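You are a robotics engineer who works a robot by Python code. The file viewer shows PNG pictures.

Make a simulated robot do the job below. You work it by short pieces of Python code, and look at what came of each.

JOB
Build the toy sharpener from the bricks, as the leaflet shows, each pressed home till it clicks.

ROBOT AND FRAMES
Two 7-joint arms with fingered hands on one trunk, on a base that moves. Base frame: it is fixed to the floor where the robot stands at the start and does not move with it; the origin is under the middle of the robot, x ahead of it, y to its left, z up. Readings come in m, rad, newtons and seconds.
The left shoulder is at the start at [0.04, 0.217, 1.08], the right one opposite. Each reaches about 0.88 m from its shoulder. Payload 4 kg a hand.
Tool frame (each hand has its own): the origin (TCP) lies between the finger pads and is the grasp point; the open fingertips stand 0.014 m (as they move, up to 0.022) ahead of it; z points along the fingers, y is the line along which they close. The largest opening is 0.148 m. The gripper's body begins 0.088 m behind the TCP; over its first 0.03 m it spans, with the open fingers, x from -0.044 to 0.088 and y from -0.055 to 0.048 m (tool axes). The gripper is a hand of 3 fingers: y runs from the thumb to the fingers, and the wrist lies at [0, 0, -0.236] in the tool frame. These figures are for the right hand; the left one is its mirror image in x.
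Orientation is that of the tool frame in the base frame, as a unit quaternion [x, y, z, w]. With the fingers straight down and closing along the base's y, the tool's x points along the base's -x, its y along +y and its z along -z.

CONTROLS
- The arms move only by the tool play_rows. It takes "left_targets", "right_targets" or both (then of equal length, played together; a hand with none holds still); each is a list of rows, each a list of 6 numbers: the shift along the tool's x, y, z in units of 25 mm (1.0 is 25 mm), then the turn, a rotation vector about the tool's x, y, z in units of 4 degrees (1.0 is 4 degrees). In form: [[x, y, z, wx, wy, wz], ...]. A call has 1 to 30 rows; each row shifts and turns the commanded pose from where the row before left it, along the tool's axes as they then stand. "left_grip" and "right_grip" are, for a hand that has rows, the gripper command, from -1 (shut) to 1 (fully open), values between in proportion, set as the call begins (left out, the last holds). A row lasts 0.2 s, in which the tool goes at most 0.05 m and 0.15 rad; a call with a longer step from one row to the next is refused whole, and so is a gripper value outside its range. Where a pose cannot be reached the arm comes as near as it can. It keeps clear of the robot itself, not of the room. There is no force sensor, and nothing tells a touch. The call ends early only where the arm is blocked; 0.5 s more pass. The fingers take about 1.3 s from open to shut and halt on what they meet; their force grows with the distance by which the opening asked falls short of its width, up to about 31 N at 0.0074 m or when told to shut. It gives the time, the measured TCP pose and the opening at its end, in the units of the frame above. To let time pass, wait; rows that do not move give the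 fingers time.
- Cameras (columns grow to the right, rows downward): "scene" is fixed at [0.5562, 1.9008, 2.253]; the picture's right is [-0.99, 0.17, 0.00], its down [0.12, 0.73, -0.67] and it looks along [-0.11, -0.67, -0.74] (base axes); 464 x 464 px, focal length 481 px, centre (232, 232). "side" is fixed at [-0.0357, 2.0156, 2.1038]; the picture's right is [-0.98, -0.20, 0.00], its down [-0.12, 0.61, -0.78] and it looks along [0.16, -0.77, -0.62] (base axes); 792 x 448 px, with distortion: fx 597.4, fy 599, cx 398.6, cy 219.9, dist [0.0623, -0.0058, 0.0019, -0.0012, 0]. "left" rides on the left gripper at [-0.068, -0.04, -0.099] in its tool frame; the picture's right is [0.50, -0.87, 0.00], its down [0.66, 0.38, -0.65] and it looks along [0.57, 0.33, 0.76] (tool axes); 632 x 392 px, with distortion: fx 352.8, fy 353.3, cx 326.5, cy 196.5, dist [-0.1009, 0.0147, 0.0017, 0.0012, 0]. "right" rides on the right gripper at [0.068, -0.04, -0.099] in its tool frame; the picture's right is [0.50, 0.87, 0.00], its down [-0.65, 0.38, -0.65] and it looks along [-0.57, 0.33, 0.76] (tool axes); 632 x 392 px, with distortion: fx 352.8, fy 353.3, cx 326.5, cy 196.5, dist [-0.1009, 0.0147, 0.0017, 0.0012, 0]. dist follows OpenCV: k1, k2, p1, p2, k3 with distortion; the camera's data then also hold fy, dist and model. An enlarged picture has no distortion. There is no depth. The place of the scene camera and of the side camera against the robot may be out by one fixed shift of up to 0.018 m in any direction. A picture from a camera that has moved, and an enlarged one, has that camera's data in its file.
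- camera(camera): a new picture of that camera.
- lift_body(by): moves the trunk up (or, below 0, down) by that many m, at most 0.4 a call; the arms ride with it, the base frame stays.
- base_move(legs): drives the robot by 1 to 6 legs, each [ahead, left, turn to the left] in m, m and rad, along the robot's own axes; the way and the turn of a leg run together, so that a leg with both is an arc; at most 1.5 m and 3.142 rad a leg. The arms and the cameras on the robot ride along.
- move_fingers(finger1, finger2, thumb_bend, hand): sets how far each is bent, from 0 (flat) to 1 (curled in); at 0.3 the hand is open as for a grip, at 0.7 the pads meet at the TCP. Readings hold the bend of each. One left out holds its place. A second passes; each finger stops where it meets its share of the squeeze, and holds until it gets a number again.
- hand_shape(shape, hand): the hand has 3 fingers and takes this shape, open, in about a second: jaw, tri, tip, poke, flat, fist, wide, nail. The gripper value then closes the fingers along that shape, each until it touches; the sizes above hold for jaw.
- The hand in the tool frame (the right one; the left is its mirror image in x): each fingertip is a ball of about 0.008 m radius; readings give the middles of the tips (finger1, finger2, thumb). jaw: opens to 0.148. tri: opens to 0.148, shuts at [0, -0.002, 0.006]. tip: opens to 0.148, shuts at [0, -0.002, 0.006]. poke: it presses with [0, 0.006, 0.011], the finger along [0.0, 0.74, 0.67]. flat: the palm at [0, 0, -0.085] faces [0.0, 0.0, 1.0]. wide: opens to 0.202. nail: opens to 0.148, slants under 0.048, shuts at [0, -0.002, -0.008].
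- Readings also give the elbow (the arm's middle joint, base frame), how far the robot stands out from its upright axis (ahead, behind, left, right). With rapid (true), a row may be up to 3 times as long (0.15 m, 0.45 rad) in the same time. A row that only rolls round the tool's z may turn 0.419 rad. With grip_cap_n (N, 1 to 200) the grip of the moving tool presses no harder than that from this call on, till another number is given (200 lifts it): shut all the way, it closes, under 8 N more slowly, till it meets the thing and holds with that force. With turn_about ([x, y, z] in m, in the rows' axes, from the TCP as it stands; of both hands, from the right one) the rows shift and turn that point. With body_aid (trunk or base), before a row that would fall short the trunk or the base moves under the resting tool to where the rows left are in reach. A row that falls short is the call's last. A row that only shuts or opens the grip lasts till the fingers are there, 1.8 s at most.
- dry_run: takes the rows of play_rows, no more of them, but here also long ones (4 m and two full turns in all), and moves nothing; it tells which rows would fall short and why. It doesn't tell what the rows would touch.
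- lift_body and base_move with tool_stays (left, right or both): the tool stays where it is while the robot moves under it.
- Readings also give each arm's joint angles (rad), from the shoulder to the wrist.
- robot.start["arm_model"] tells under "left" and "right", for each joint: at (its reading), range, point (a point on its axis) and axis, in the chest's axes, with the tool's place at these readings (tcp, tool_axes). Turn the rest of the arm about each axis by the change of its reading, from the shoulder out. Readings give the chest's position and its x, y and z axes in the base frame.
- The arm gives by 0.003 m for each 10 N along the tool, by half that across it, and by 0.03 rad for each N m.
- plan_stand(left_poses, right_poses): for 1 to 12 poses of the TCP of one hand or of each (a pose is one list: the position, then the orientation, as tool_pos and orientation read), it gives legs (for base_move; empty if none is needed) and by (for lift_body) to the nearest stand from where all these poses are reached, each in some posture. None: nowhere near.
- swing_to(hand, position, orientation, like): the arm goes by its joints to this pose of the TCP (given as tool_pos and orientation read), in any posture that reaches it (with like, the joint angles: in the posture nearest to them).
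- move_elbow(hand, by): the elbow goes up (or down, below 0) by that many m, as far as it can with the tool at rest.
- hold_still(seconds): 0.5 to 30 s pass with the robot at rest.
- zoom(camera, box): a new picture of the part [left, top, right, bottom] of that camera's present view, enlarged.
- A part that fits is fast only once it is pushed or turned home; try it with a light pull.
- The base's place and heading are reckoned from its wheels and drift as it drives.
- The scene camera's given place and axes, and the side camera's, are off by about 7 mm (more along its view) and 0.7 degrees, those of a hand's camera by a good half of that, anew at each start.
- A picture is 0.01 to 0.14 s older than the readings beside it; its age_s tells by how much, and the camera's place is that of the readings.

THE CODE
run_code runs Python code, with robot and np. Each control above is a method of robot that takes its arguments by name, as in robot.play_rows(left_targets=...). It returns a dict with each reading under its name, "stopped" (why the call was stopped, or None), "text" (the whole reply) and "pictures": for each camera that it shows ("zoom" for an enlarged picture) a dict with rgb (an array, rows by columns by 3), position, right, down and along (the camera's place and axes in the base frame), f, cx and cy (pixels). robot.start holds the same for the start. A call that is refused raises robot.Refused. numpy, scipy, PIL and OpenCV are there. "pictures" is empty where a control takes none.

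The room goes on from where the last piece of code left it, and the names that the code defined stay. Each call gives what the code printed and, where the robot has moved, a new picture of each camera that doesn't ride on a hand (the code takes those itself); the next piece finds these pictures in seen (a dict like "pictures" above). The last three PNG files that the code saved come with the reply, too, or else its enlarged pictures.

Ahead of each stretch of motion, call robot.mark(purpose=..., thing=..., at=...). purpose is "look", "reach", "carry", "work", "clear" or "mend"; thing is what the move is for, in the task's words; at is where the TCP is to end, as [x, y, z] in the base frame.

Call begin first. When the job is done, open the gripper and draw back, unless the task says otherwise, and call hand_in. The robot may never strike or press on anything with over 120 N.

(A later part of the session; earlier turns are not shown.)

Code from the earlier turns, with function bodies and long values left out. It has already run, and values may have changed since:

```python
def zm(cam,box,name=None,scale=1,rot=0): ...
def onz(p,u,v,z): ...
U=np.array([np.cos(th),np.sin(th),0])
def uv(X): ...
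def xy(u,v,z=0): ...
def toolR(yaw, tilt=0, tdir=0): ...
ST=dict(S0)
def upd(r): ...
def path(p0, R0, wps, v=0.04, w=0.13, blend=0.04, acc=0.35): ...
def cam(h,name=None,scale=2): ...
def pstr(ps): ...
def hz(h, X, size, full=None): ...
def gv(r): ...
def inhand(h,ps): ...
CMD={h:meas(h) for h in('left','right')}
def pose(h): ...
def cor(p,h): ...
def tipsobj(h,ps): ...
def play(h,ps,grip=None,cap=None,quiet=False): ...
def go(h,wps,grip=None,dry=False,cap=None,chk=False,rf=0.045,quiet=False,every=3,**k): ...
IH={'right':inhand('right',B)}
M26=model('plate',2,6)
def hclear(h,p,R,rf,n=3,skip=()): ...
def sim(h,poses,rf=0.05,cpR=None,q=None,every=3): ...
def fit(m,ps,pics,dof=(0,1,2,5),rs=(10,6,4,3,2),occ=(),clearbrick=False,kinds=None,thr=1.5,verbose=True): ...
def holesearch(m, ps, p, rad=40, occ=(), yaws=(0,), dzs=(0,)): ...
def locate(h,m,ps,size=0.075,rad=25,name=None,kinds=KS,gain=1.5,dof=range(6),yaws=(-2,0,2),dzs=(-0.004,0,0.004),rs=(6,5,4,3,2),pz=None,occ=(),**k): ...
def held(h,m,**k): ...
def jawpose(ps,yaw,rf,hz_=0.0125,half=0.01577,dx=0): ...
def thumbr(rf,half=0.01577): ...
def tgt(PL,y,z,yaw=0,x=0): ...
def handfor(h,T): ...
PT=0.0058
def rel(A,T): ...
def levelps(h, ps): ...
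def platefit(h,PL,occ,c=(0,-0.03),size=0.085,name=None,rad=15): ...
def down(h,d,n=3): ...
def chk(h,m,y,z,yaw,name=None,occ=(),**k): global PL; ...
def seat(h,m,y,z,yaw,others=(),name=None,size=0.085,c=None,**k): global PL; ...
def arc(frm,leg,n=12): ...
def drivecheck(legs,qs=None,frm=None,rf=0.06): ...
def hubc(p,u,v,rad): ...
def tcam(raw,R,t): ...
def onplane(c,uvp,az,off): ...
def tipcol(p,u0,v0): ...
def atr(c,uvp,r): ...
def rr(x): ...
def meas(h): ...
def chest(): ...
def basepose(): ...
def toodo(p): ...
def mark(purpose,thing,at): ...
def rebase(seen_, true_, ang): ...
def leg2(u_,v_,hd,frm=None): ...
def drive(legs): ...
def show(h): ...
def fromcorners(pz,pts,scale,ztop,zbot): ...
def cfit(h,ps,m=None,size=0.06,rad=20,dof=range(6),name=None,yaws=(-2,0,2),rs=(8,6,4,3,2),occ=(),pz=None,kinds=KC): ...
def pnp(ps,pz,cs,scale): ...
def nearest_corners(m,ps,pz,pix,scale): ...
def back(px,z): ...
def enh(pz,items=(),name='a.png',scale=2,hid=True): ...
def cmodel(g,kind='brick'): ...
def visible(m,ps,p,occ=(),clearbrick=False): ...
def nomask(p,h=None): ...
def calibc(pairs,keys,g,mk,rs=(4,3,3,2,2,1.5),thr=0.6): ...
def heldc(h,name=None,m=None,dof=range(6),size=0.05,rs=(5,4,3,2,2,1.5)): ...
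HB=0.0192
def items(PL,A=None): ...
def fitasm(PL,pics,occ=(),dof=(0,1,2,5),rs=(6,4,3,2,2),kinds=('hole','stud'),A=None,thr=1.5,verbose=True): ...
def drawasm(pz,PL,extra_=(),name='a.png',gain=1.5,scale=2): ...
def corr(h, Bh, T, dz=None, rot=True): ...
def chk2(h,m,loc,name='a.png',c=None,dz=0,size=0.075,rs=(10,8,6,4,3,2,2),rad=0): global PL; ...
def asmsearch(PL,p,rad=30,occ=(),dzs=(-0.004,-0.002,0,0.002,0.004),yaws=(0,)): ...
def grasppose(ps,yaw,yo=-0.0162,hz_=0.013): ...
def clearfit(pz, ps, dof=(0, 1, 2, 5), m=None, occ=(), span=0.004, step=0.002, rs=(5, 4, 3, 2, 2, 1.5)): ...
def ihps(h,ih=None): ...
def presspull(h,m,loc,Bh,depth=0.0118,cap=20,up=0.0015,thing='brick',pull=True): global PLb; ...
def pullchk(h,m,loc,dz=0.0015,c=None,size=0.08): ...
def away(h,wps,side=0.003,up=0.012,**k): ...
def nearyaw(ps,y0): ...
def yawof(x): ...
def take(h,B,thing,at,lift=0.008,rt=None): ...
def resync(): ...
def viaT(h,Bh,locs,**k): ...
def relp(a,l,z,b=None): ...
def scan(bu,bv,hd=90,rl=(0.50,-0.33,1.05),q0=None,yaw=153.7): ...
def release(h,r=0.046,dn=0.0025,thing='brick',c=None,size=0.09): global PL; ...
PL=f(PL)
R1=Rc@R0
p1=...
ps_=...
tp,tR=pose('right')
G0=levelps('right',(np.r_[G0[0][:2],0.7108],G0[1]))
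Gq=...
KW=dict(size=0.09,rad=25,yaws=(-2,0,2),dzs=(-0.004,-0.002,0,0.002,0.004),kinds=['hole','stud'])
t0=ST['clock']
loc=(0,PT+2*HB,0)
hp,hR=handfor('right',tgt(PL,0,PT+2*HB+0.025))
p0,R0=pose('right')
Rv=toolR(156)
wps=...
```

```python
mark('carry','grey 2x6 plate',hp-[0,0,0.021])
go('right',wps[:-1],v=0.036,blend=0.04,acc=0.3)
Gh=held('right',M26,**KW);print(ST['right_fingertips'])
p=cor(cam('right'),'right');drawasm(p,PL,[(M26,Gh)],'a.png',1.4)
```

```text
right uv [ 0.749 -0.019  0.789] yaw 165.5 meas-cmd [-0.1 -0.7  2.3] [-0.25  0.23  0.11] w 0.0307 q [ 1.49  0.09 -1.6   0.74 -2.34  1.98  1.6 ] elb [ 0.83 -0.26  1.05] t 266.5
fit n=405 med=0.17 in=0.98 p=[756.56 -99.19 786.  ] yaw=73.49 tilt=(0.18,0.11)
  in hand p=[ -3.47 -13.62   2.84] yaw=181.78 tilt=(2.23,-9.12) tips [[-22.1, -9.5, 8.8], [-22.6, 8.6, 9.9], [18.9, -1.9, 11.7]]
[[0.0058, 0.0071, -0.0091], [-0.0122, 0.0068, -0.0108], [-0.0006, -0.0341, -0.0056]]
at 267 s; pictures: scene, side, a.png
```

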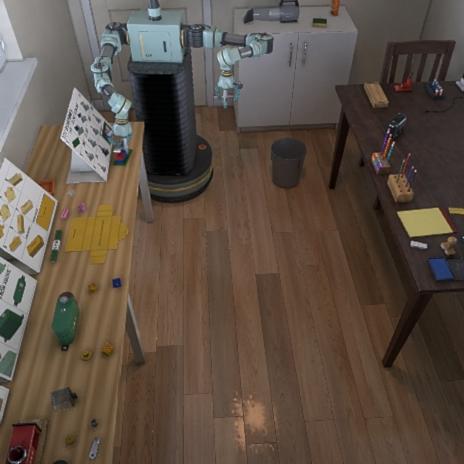

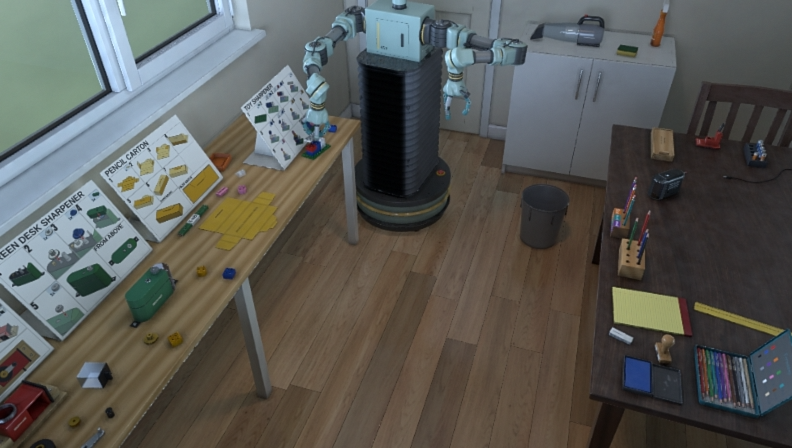

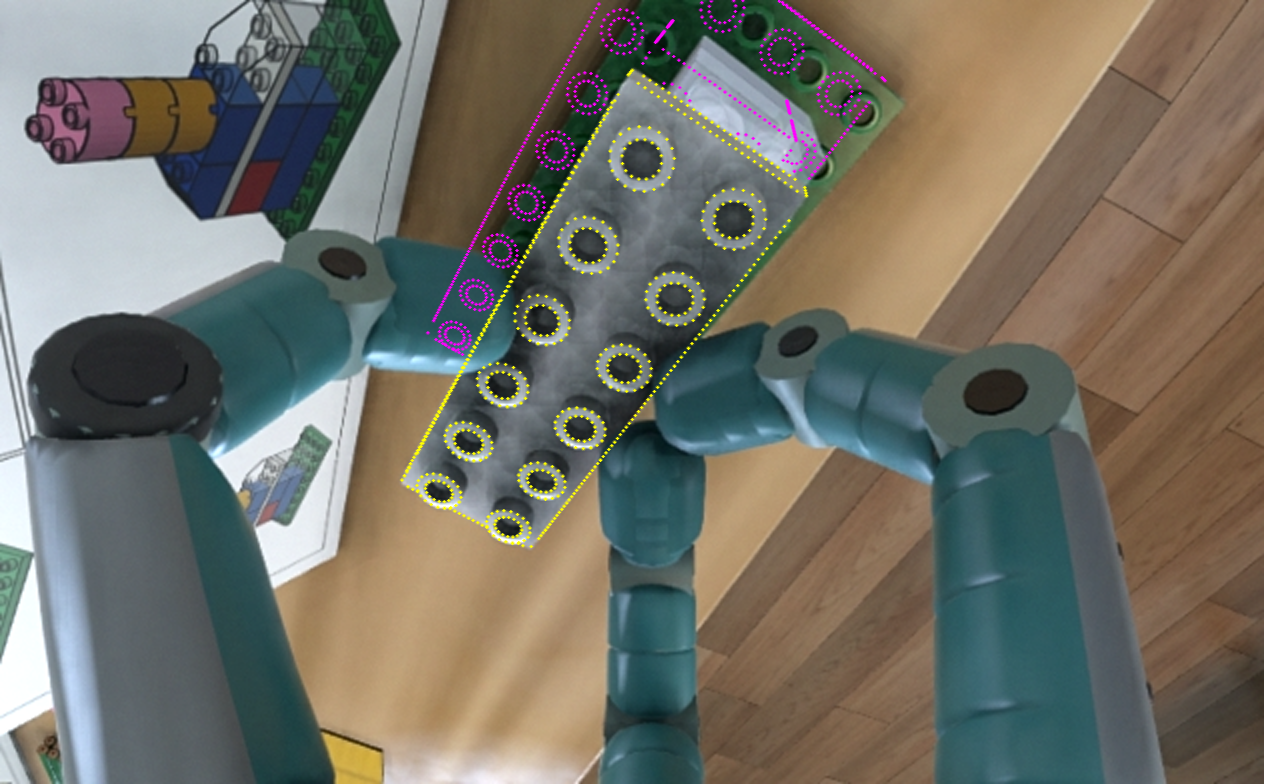

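```python
X=onz(p,863/2,108/2,0.7142+PT+0.0041);X0=PL[0]+PL[1]@[-0.024,-0.056,PT+0.0041];print(X-X0)
P=levelps('right',(np.r_[(PL[0]+X-X0)[:2],0.7142],PL[1]))
pz=hz('right',P[0]+P[1]@[0,-0.035,0.012],0.085)
P=fitasm(P,[pz],occ=[(M26,Gh)],rs=(8,6,4,3,2,2),kinds=('hole','stud','top'))
drawasm(pz,P,[(M26,Gh)],'a.png',2.0);print(rel(Gh,tgt(P,*loc)))
enh(pz,[],'b.png',2)
```

```text
[-0.0069  0.0016 -0.0026]
asm n=[(0, 400)] med=0.29 in=0.90 p=[751.01 -98.13 713.09] yaw=70.78 tilt=(-0.24,-0.24)
off [ 5.78  1.22 28.7 ] mm, turn [-0.46  0.29  2.71] deg
at 267 s; pictures: a.png, b.png
```

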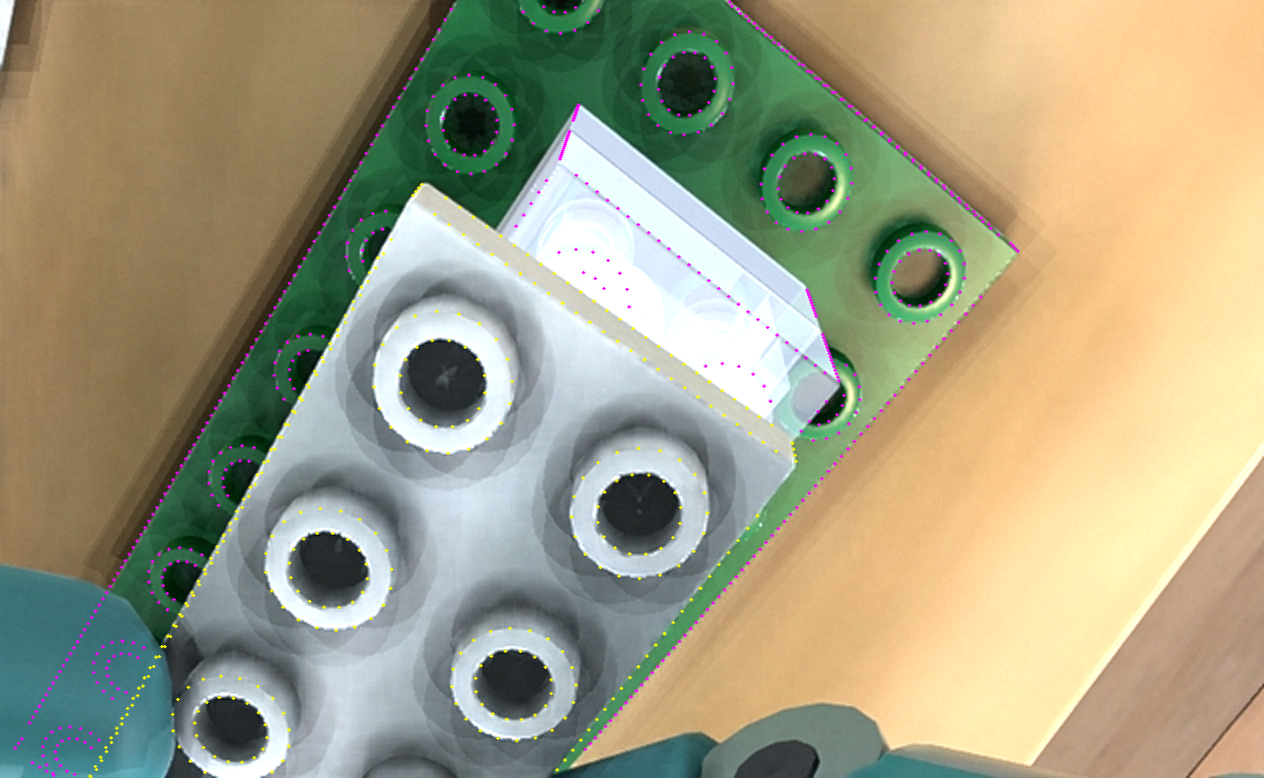

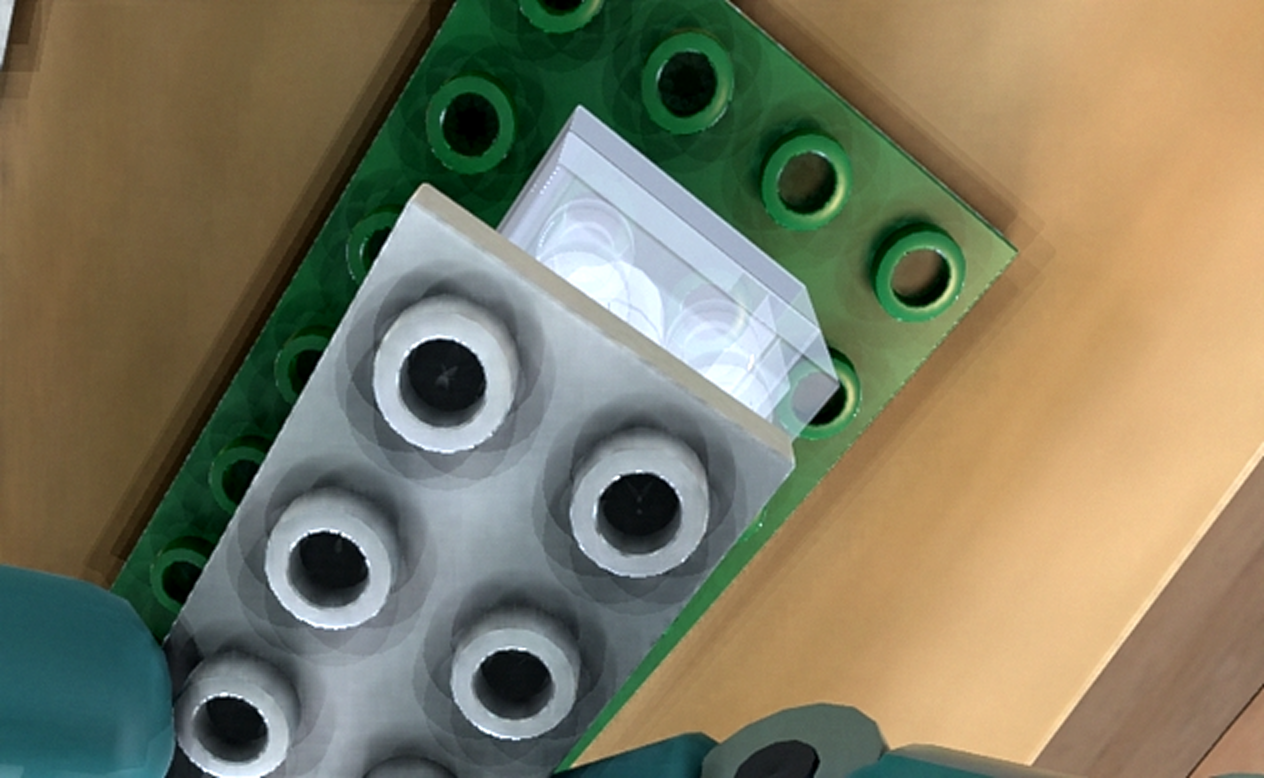

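```python
PL=P
def chkG(dz=0):
    global PL
    Gh=held('right',M26,verbose=False,**KW)
    P=levelps('right',(PL[0]+[0,0,dz],PL[1]));pz=hz('right',P[0]+P[1]@[0,-0.035,0.016],0.085)
    PL=fitasm(P,[pz],occ=[(M26,Gh)],rs=(10,8,6,4,3,2,2),kinds=('hole','stud','top'));print(rel(Gh,tgt(PL,*loc)),'meas-cmd',((meas('right')[0]-CMD['right'][0])*1000).round(1))
    drawasm(pz,PL,[(M26,Gh)],'a.png',1.6);chkG.pz=pz;return Gh
viaT('right',Gh,[(0,PT+2*HB+0.018),(0,PT+2*HB+0.0065)],v=0.009,blend=0.003)
Gh=chkG()
```

```text
right uv [ 0.742 -0.019  0.767] yaw 162.6 meas-cmd [-0.6 -1.6  2.6] [-0.26  0.34 -0.02] w 0.0307 q [ 1.45  0.05 -1.59  0.69 -2.35  1.94  1.65] elb [ 0.82 -0.26  1.03] t 268.0
  in hand p=[ -3.45 -13.6    2.85] yaw=181.76 tilt=(2.21,-9.12) tips [[-22.1, -9.5, 8.9], [-22.5, 8.6, 9.9], [18.9, -1.9, 11.7]]
asm n=[(0, 426)] med=0.29 in=0.93 p=[751.48 -97.58 713.62] yaw=70.88 tilt=(-0.34,-0.26)
off [-0.2  -0.65  5.96] mm, turn [-0.08  0.09 -0.09] deg meas-cmd [-0.6 -1.6  2.6]
at 268 s; pictures: scene, side, a.png
```

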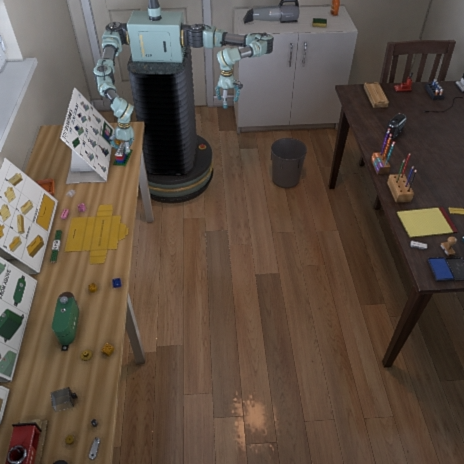

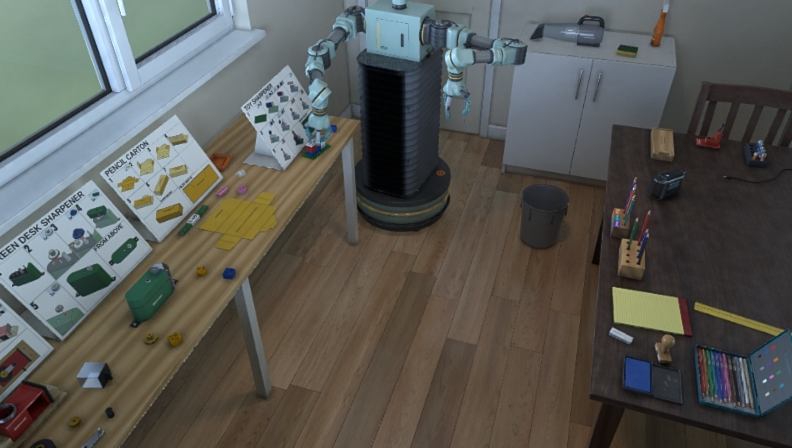

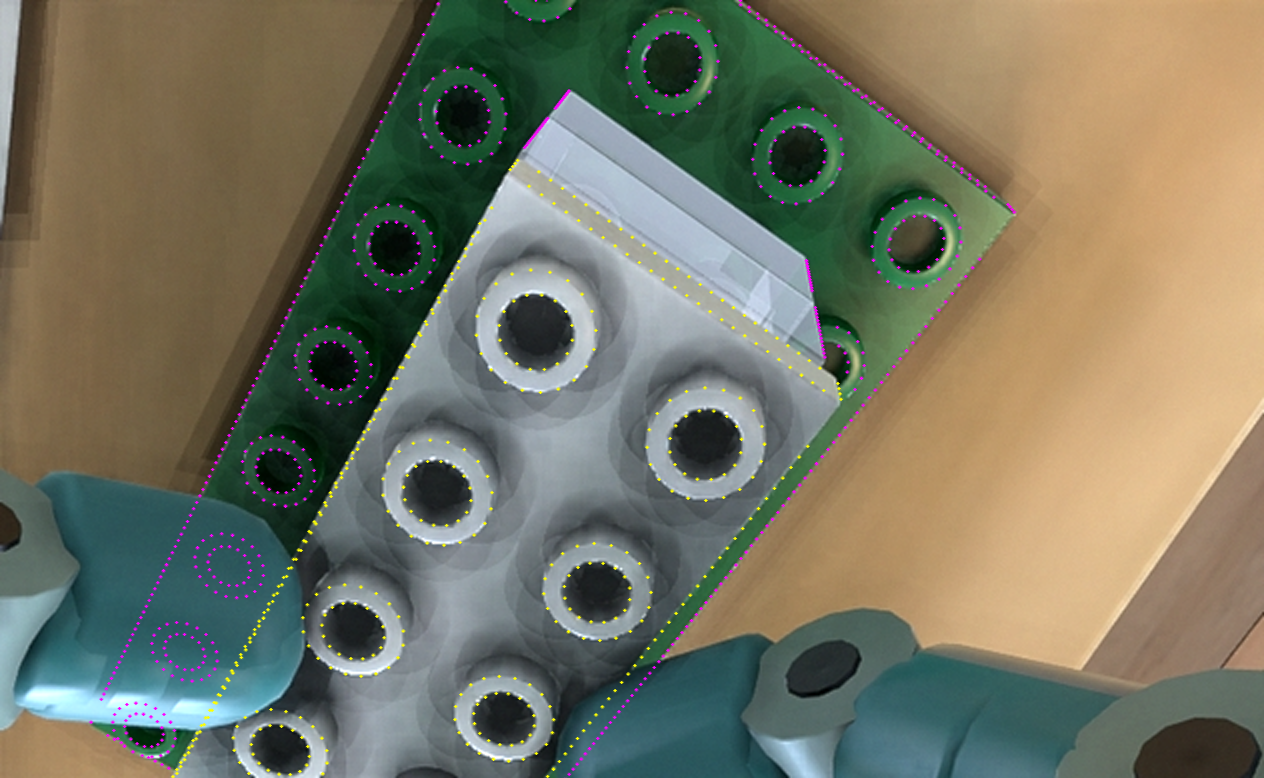

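```python
play('right',[corr('right',Gh,tgt(PL,0,PT+2*HB+z)) for z in (0.0052,0.0044,0.0029)])
Gh=chkG()
zm('scene',[100,130,140,170],'b.png',2);
```

```text
right uv [ 0.743 -0.018  0.764] yaw 162.6 meas-cmd [-0.1 -1.   2.7] [-0.24  0.36 -0.1 ] w 0.0307 q [ 1.45  0.05 -1.59  0.68 -2.35  1.93  1.65] elb [ 0.81 -0.26  1.04] t 268.8
  in hand p=[ -3.5  -13.73   2.71] yaw=181.55 tilt=(2.44,-9.44) tips [[-22.3, -9.4, 8.6], [-22.7, 8.7, 9.6], [18.8, -2.0, 11.7]]
asm n=[(0, 429)] med=0.31 in=0.93 p=[751.83 -97.5  712.17] yaw=70.82 tilt=(-0.36,-0.24)
off [-0.17 -0.14  4.5 ] mm, turn [0.24 0.35 0.31] deg meas-cmd [-0.1 -1.   2.7]
at 269 s; pictures: scene, side, a.png, b.png
```

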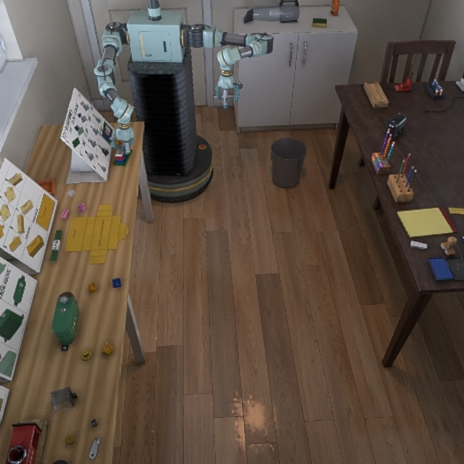

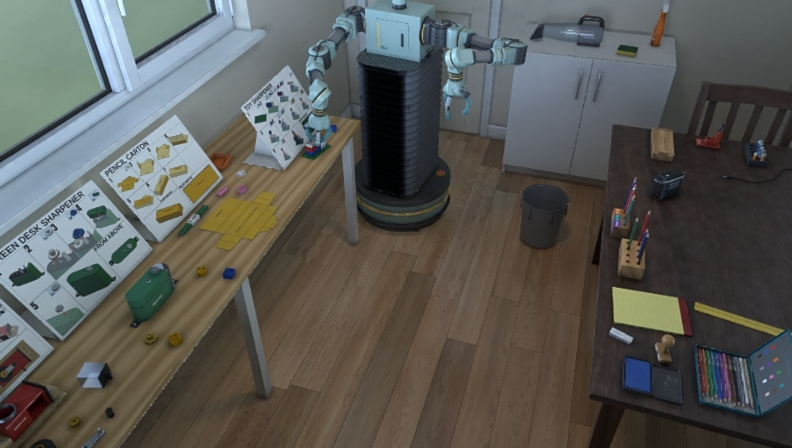

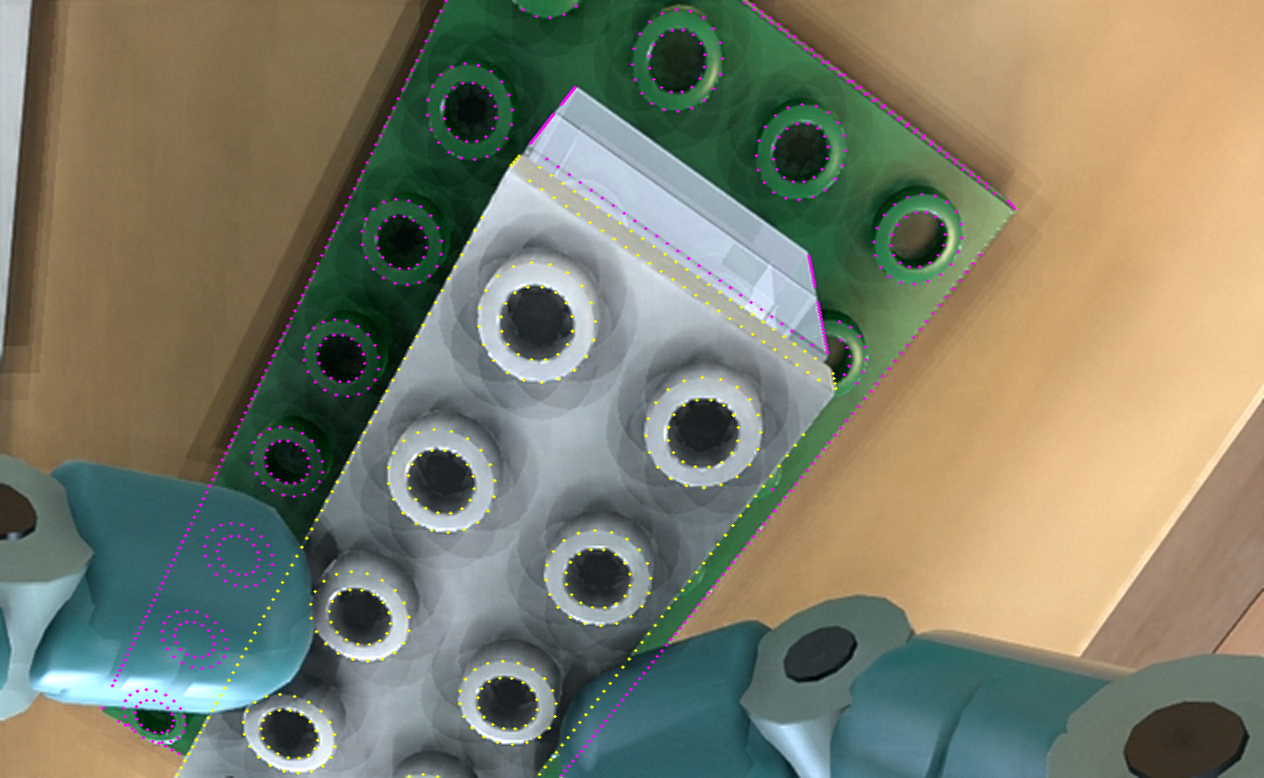

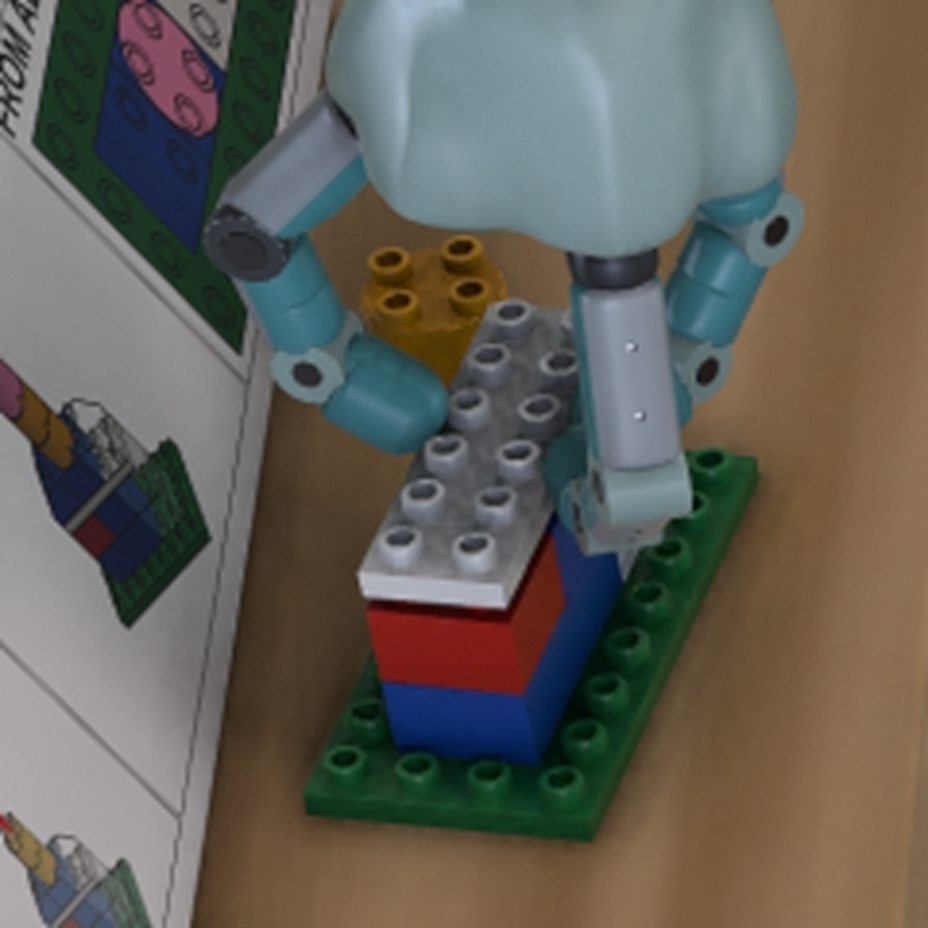

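```python
p0,R0=pose('right');pG=p0.copy();PLb=(PL[0]+[0,0,0.0014],PL[1])
mark('work','grey 2x6 plate',p0-[0,0,0.003])
play('right',[(p0-[0,0,d],R0) for d in (0.003,0.006,0.009,0.012)],quiet=True)
P=levelps('right',(PL[0]-[0,0,0.010],PL[1]));pz=hz('right',P[0]+P[1]@[0,-0.035,0.016],0.085)
tp,tR=pose('right');PL=asmsearch(P,pz,25,[(M26,ihps('right'))])
Gh=chkG();print(ST['right_fingertips'])
```

```text
in hand p=[ -3.18 -13.05  -2.42] yaw=181.34 tilt=(2.17,-18.64) tips [[-20.9, -6.6, 2.0], [-21.6, 8.8, 1.1], [18.9, -2.5, 12.4]]
asm n=[(0, 437)] med=0.33 in=0.95 p=[749.72 -97.35 706.45] yaw=71.19 tilt=(0.31,-0.19)
off [-0.16 -0.03  3.19] mm, turn [0.09 9.23 0.1 ] deg meas-cmd [-0.8 -0.7 10. ]
[[0.0032, 0.0062, -0.0109], [-0.0122, 0.0068, -0.0108], [0.0, -0.0349, -0.0079]]
at 270 s; pictures: scene, side, a.png
```

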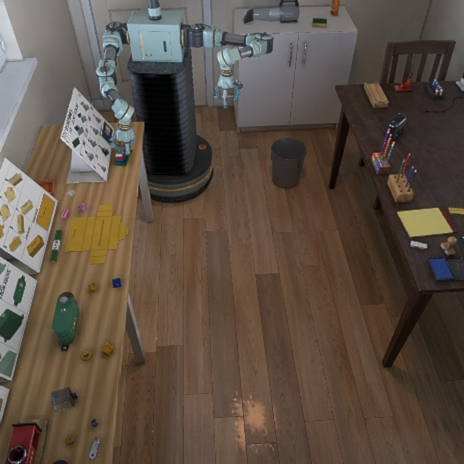

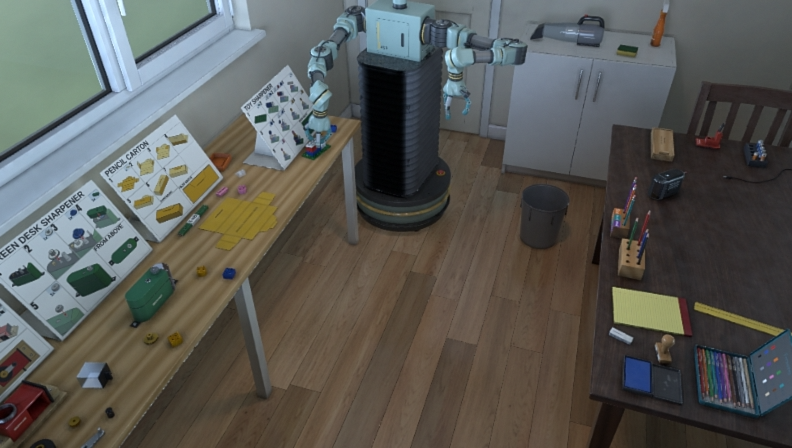

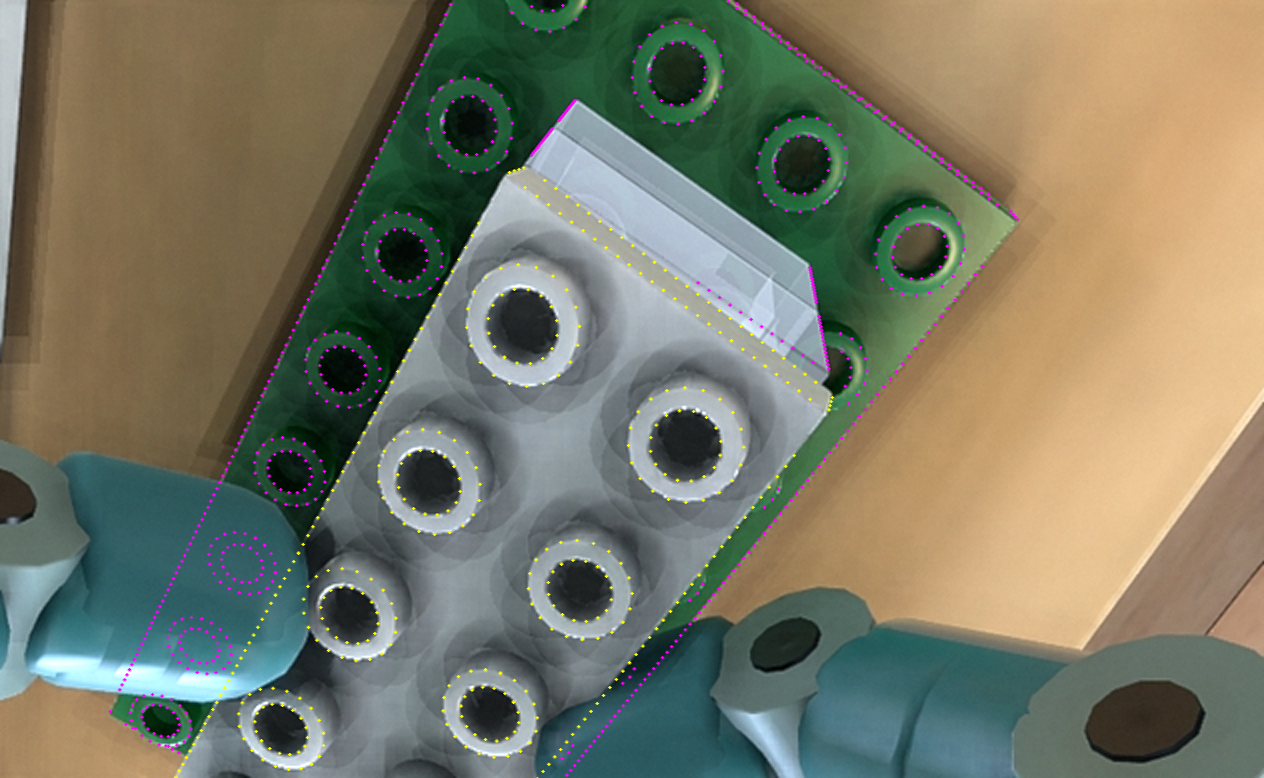

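```python
p0,R0=pose('right')
mark('clear','grey 2x6 plate',p0+[0,0,0.04])
play('right',[(p0+[0,0,d],R0) for d in (0.004,0.0072)],quiet=True)
p1=p0+[0,0,0.0072]
play('right',[(p1,R0)]+[(p1+[0,0,d],R0) for d in (0.0005,0.002,0.005,0.008,0.010)],grip=gv(0.05),quiet=True)
print(ST['right_fingertips'],ST['right_width'])
P=levelps('right',(np.r_[PL[0][:2]+[0.0018,0],0.7138],PL[1]))
G0=tgt(P,0,PT+2*HB+0.004)
pz=hz('right',P[0]+P[1]@[0,-0.02,0.03],0.11)
PL=fitasm(asmsearch(P,pz,20,[(M26,G0)]),[pz],occ=[(M26,G0)],kinds=('hole','stud','top'))
Gh=locate('right',M26,tgt(PL,0,PT+2*HB+0.004),pz=pz,rad=20,dzs=(-0.002,0,0.002),kinds=['hole','stud']);print(rel(Gh,tgt(PL,*loc)))
drawasm(pz,PL,[(M26,Gh)],'a.png',1.6)
```

```text
[[0.0432, 0.0252, 0.0061], [-0.0429, 0.0234, 0.0058], [-0.0001, -0.05, 0.0059]] 0.0832
asm n=[(0, 641)] med=0.30 in=0.96 p=[750.36 -97.68 714.05] yaw=70.79 tilt=(-0.12,-0.23)
fit n=429 med=0.17 in=0.98 p=[750.   -97.87 761.39] yaw=70.90 tilt=(8.34,-3.28)
off [-0.24 -0.09  3.14] mm, turn [0.11 9.03 0.12] deg
at 273 s; pictures: scene, side, a.png
```

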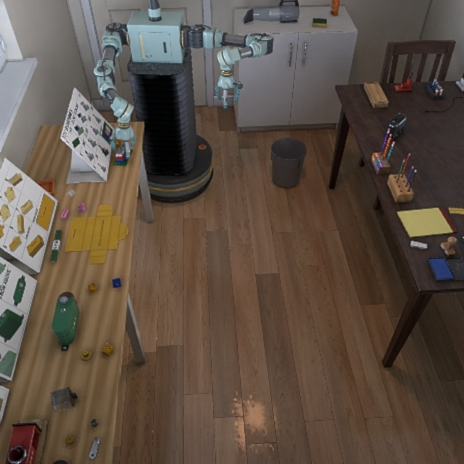

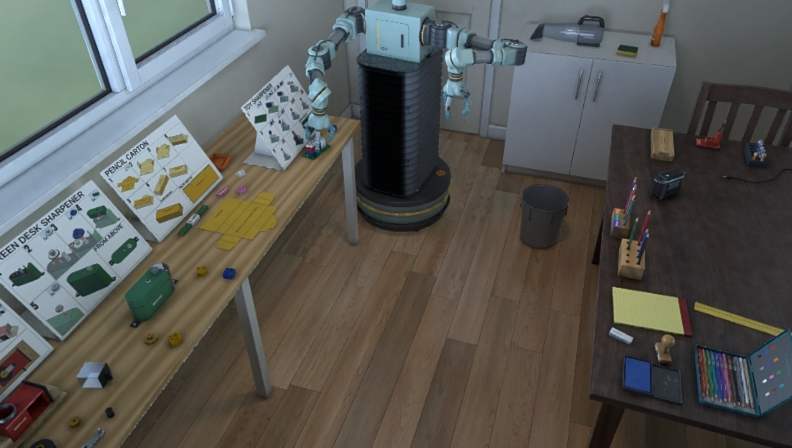

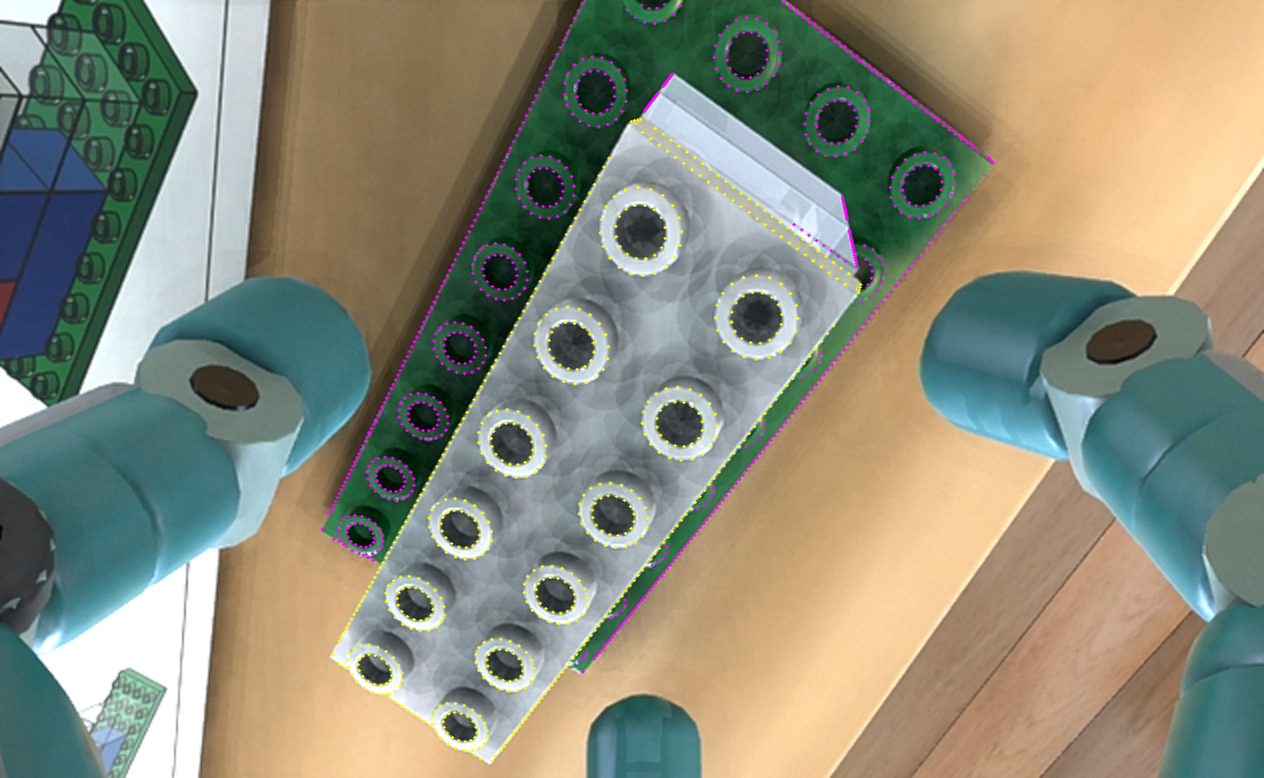

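```python
p0,R0=pose('right')
Rp=toolR(yawof(PL)+90)
ztouch=PL[0][2]+PT+2*HB+0.0058+0.0041+0.014
c=PL[0]+PL[1]@[-0.003,0,0];pp=np.r_[c[:2],ztouch]
po=np.r_[(c-U*0.025)[:2],ztouch+0.028];print(hclear('right',po,Rp,0.082))
mark('reach','grey 2x6 plate',pp+[0,0,0.005])
go('right',[(p0+[0,0,0.02],R0),(po,Rp)],v=0.02,blend=0.008,quiet=True)
r=upd(robot.hand_shape(shape='jaw',hand='right'))
play('right',[(po,Rp)]*2+path(po,Rp,[(pp+[0,0,0.022],Rp),(pp+[0,0,0.009],Rp)],v=0.007,blend=0.003),grip=-1,cap=31)
print(ST['right_fingertips'],ST['right_width'])
Gh=locate('right',M26,Gh,size=0.11,rad=20,dzs=(-0.002,0,0.002),kinds=['hole','stud'],name='a.png');print(tipsobj('right',Gh).tolist())
```

```text
[(0.05, 'leaf', 'Ttip'), (0.081, 'table', 'Ftip'), (0.118, 'rib', 'Ttip')]
right uv [ 0.752 -0.018  0.793] yaw 160.6 meas-cmd [-1.7 -2.2  2.3] [ 0.03  0.16 -0.14] w 0.0 q [ 1.45  0.22 -1.45  0.92 -2.33  1.9   1.75] elb [ 0.88 -0.27  1.04] t 282.9
[[0.0048, 0.003, 0.0066], [-0.0048, 0.0033, 0.0076], [0.0004, -0.0055, 0.0048]] 0.0
fit n=199 med=0.20 in=0.97 p=[750.87 -96.95 761.31] yaw=71.18 tilt=(8.78,-2.99)
[[-10.0, -5.6, 21.9], [-10.0, 4.0, 20.9], [-1.8, -1.3, 25.1]]
at 283 s; pictures: scene, side, a.png
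```

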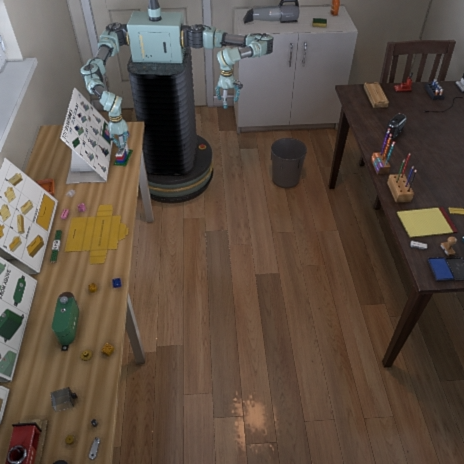

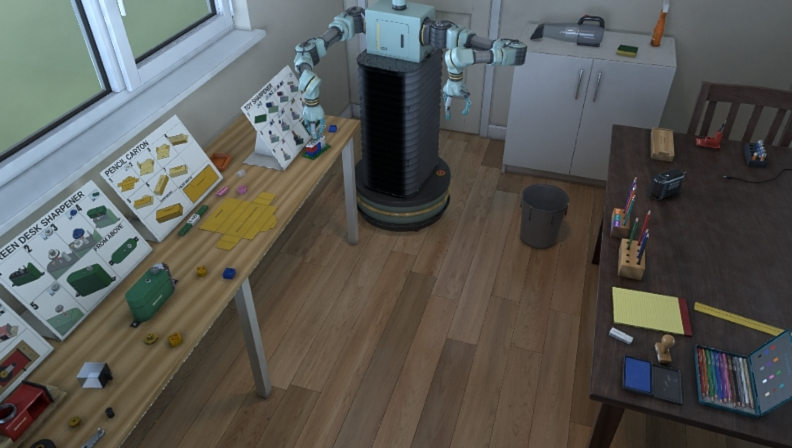

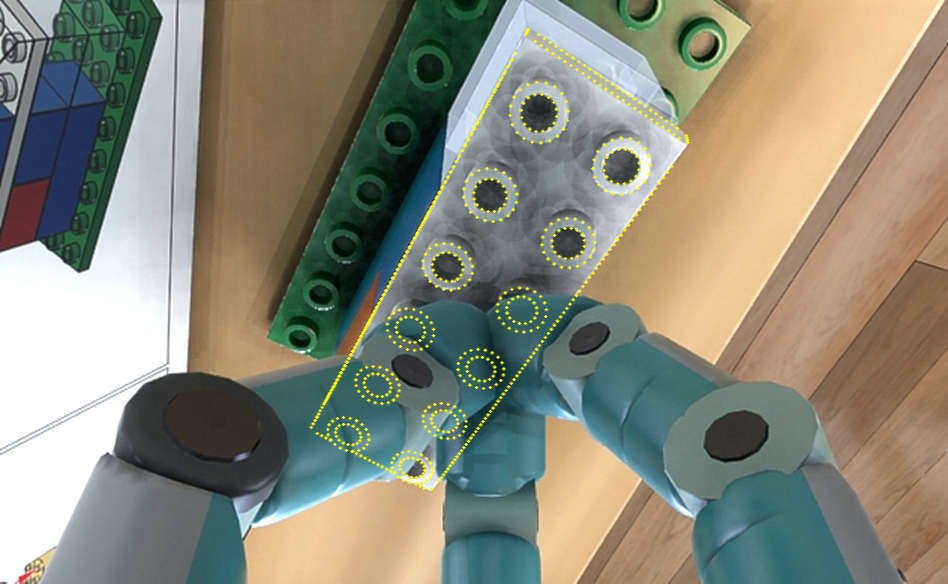

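```python
p0,R0=pose('right');pz0=np.r_[p0[:2]+PL[1][:2,0]*0.001,ztouch+0.001]
mark('work','grey 2x6 plate',pz0)
play('right',[(pz0+[0,0,d],R0) for d in (0.005,0.002,-0.002,-0.006,-0.011,-0.016)],quiet=True)
PLb=PL
def chkG2(dz):
    P=levelps('right',(PLb[0]+[0,0,dz],PLb[1]));G0=tgt(P,0,PT+2*HB+0.001)
    pz=hz('right',P[0]+P[1]@[0,-0.03,0.03],0.10)
    P=fitasm(asmsearch(P,pz,25,[(M26,G0)]),[pz],occ=[(M26,G0)],kinds=('hole','stud','top'))
    Gh=locate('right',M26,tgt(P,0,PT+2*HB+0.001),pz=pz,rad=15,dzs=(-0.002,0,0.002),kinds=['hole','stud']);print(rel(Gh,tgt(P,*loc)),'force ~%.0f N'%((PLb[0][2]-P[0][2])/0.0003),'meas-cmd',((meas('right')[0]-CMD['right'][0])*1000).round(1),ST['right_fingertips'])
    drawasm(pz,P,[(M26,Gh)],'a.png',1.6);return Gh,P
Gh,P=chkG2(-0.015)
```

```text
asm n=[(0, 409), (4, 23), (5, 4)] med=0.53 in=0.82 p=[751.9  -98.47 698.52] yaw=71.00 tilt=(-0.36,0.73)
fit n=178 med=0.26 in=0.91 p=[751.41 -97.95 744.12] yaw=71.12 tilt=(-2.96,1.49)
off [-0.17 -0.12  1.4 ] mm, turn [ 0.12 -2.71  0.11] deg force ~52 N meas-cmd [-0.8 -0.4 17.4] [[0.0056, 0.0018, 0.0061], [-0.0036, 0.0024, 0.0061], [0.0004, -0.0055, 0.0048]]
at 284 s; pictures: scene, side, a.png
```

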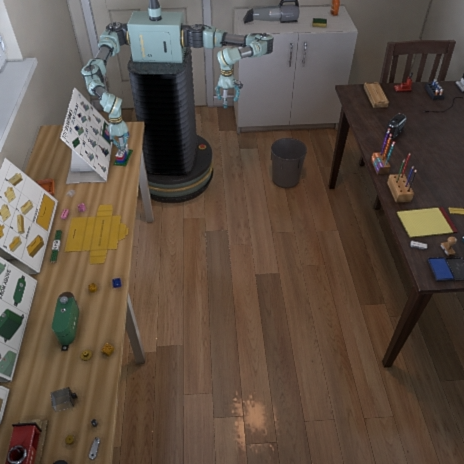

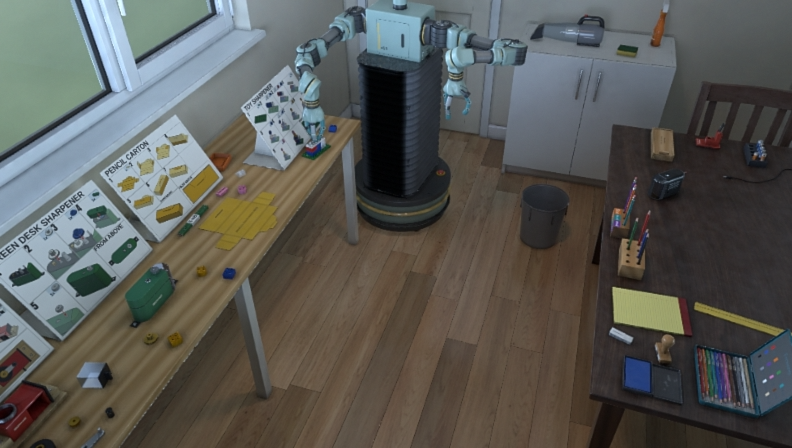

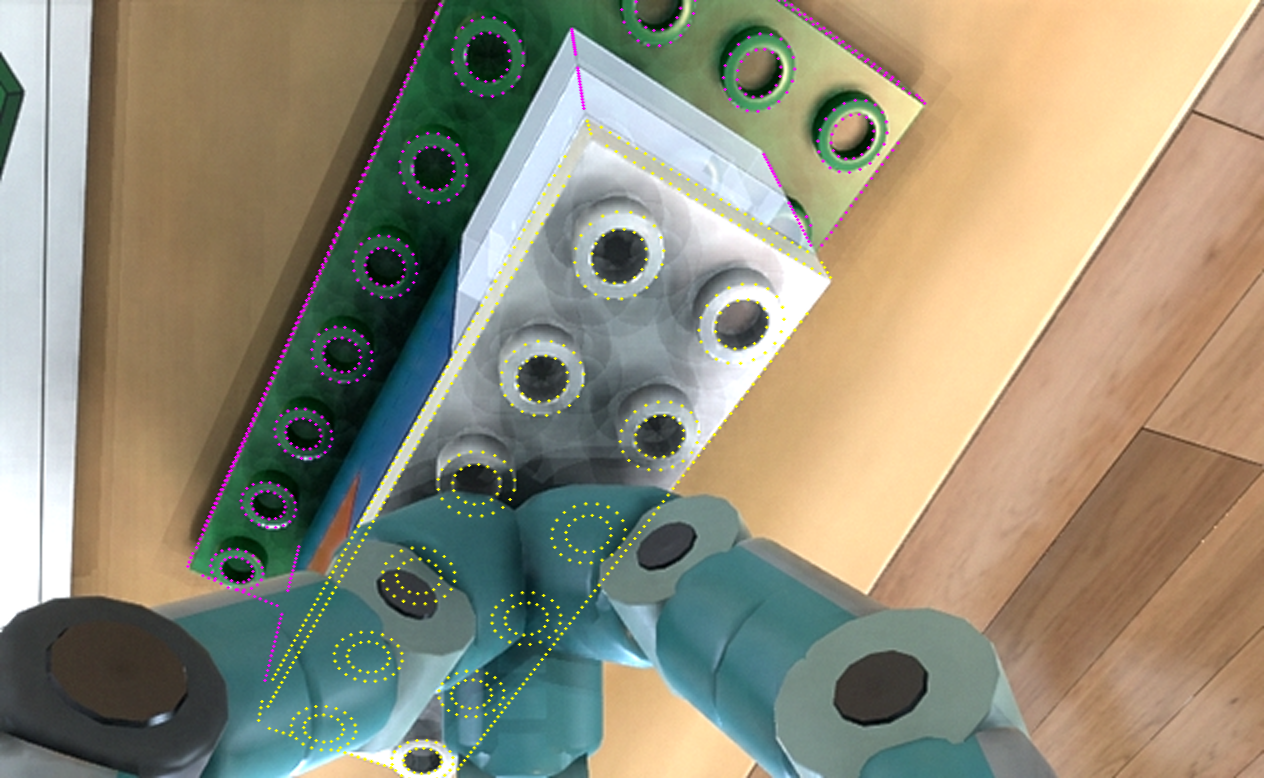

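```python
p0,R0=pose('right')
play('right',[(p0+PL[1][:,0]*0.0005*i-[0,0,d],R0) for i,d in ((1,0.004),(2,0.0075))],quiet=True)
Gh,P=chkG2(-0.022)
```

```text
asm n=[(0, 417), (4, 23), (5, 4)] med=0.51 in=0.83 p=[753.11 -98.89 691.28] yaw=70.91 tilt=(-0.45,0.66)
fit n=177 med=0.24 in=0.88 p=[752.54 -98.21 736.65] yaw=71.01 tilt=(-3.39,1.42)
off [-0.26  0.08  1.17] mm, turn [ 0.24 -3.02  0.09] deg force ~76 N meas-cmd [-2.   0.  24.6] [[0.0056, 0.0018, 0.0061], [-0.0036, 0.0024, 0.0061], [0.0004, -0.0055, 0.0048]]
at 285 s; pictures: scene, side, a.png
```

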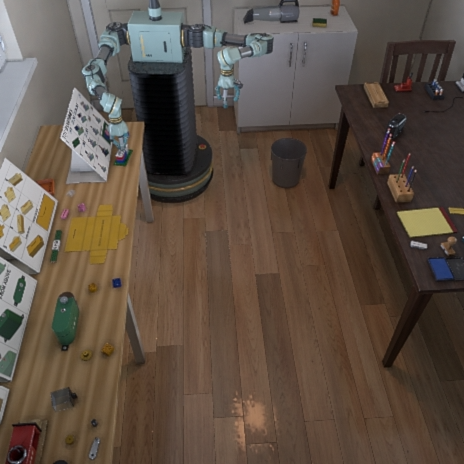

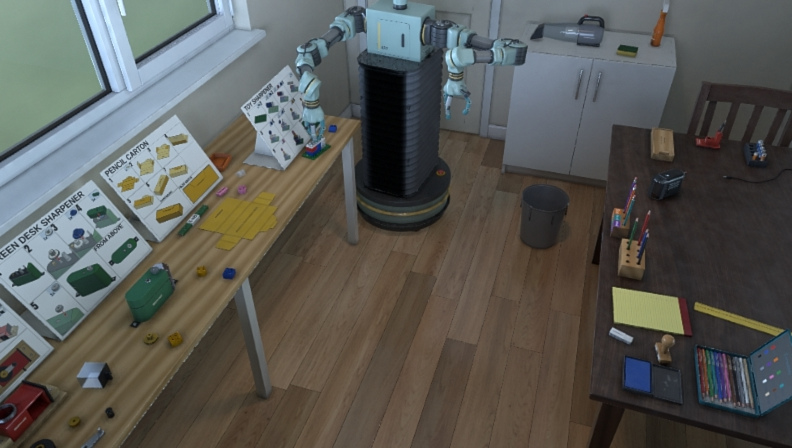

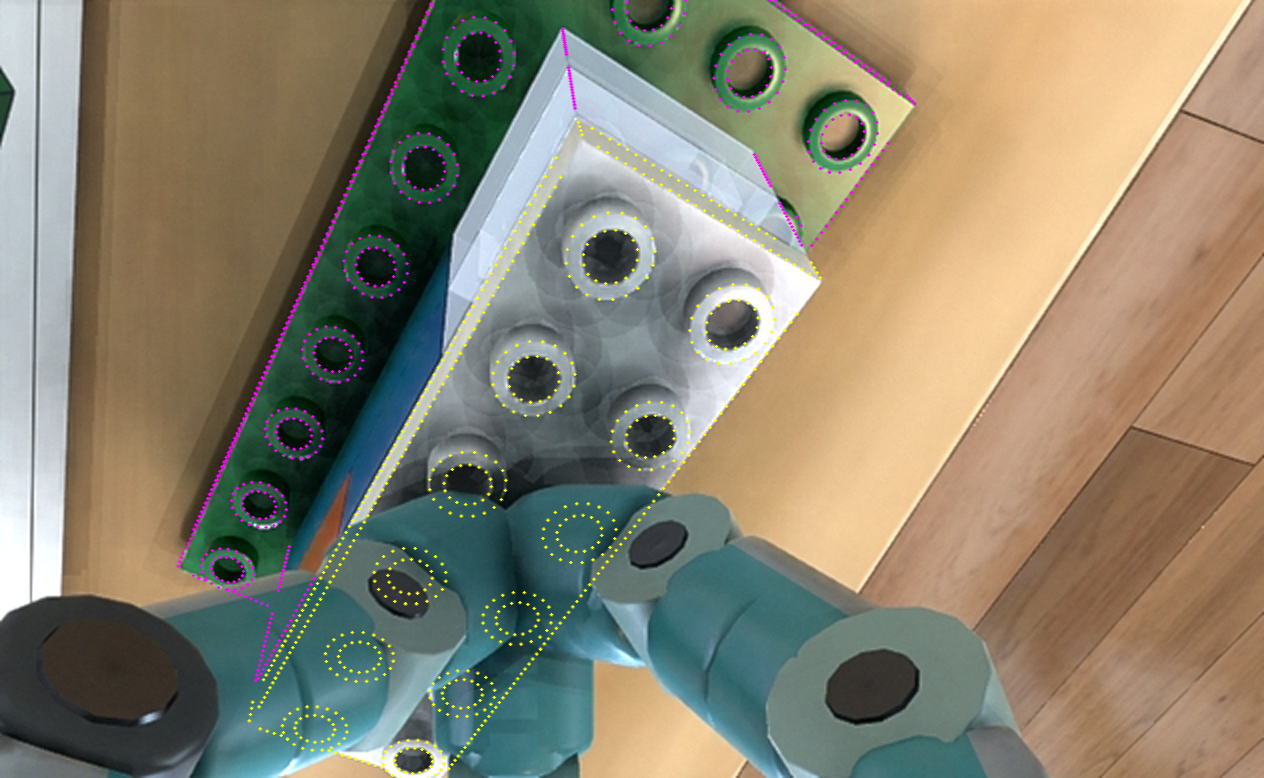

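```python
p0,R0=pose('right')
a=np.r_[pz0[:2],ztouch];b=a+PL[1][:,0]*0.0115
mark('work','grey 2x6 plate',b)
rows=[(a-[0,0,0.014],R0),(a-[0,0,0.005],R0),(a+[0,0,0.004],R0),(a+(b-a)*0.5+[0,0,0.007],R0),(b+[0,0,0.006],R0),(b+[0,0,0.002],R0)]+[(b-[0,0,d],R0) for d in (0.002,0.007,0.012,0.017)]
play('right',rows,quiet=True)
Gh,P=chkG2(-0.017);print(tipsobj('right',Gh).tolist())
```

```text
asm n=[(0, 440), (4, 11), (5, 2)] med=0.35 in=0.93 p=[752.06 -98.03 695.86] yaw=71.16 tilt=(-0.01,0.41)
fit n=161 med=0.24 in=0.90 p=[751.93 -97.7  741.08] yaw=71.09 tilt=(1.06,-0.42)
off [-0.11 -0.04  1.02] mm, turn [ 0.44  1.28 -0.07] deg force ~61 N meas-cmd [-1.  -1.1 19.6] [[0.0045, 0.0002, 0.0046], [-0.0053, 0.0011, 0.005], [0.0006, -0.0068, 0.0051]]
[[7.4, -5.0, 19.6], [6.5, 4.8, 19.2], [14.4, -1.2, 19.3]]
at 287 s; pictures: scene, side, a.png
```

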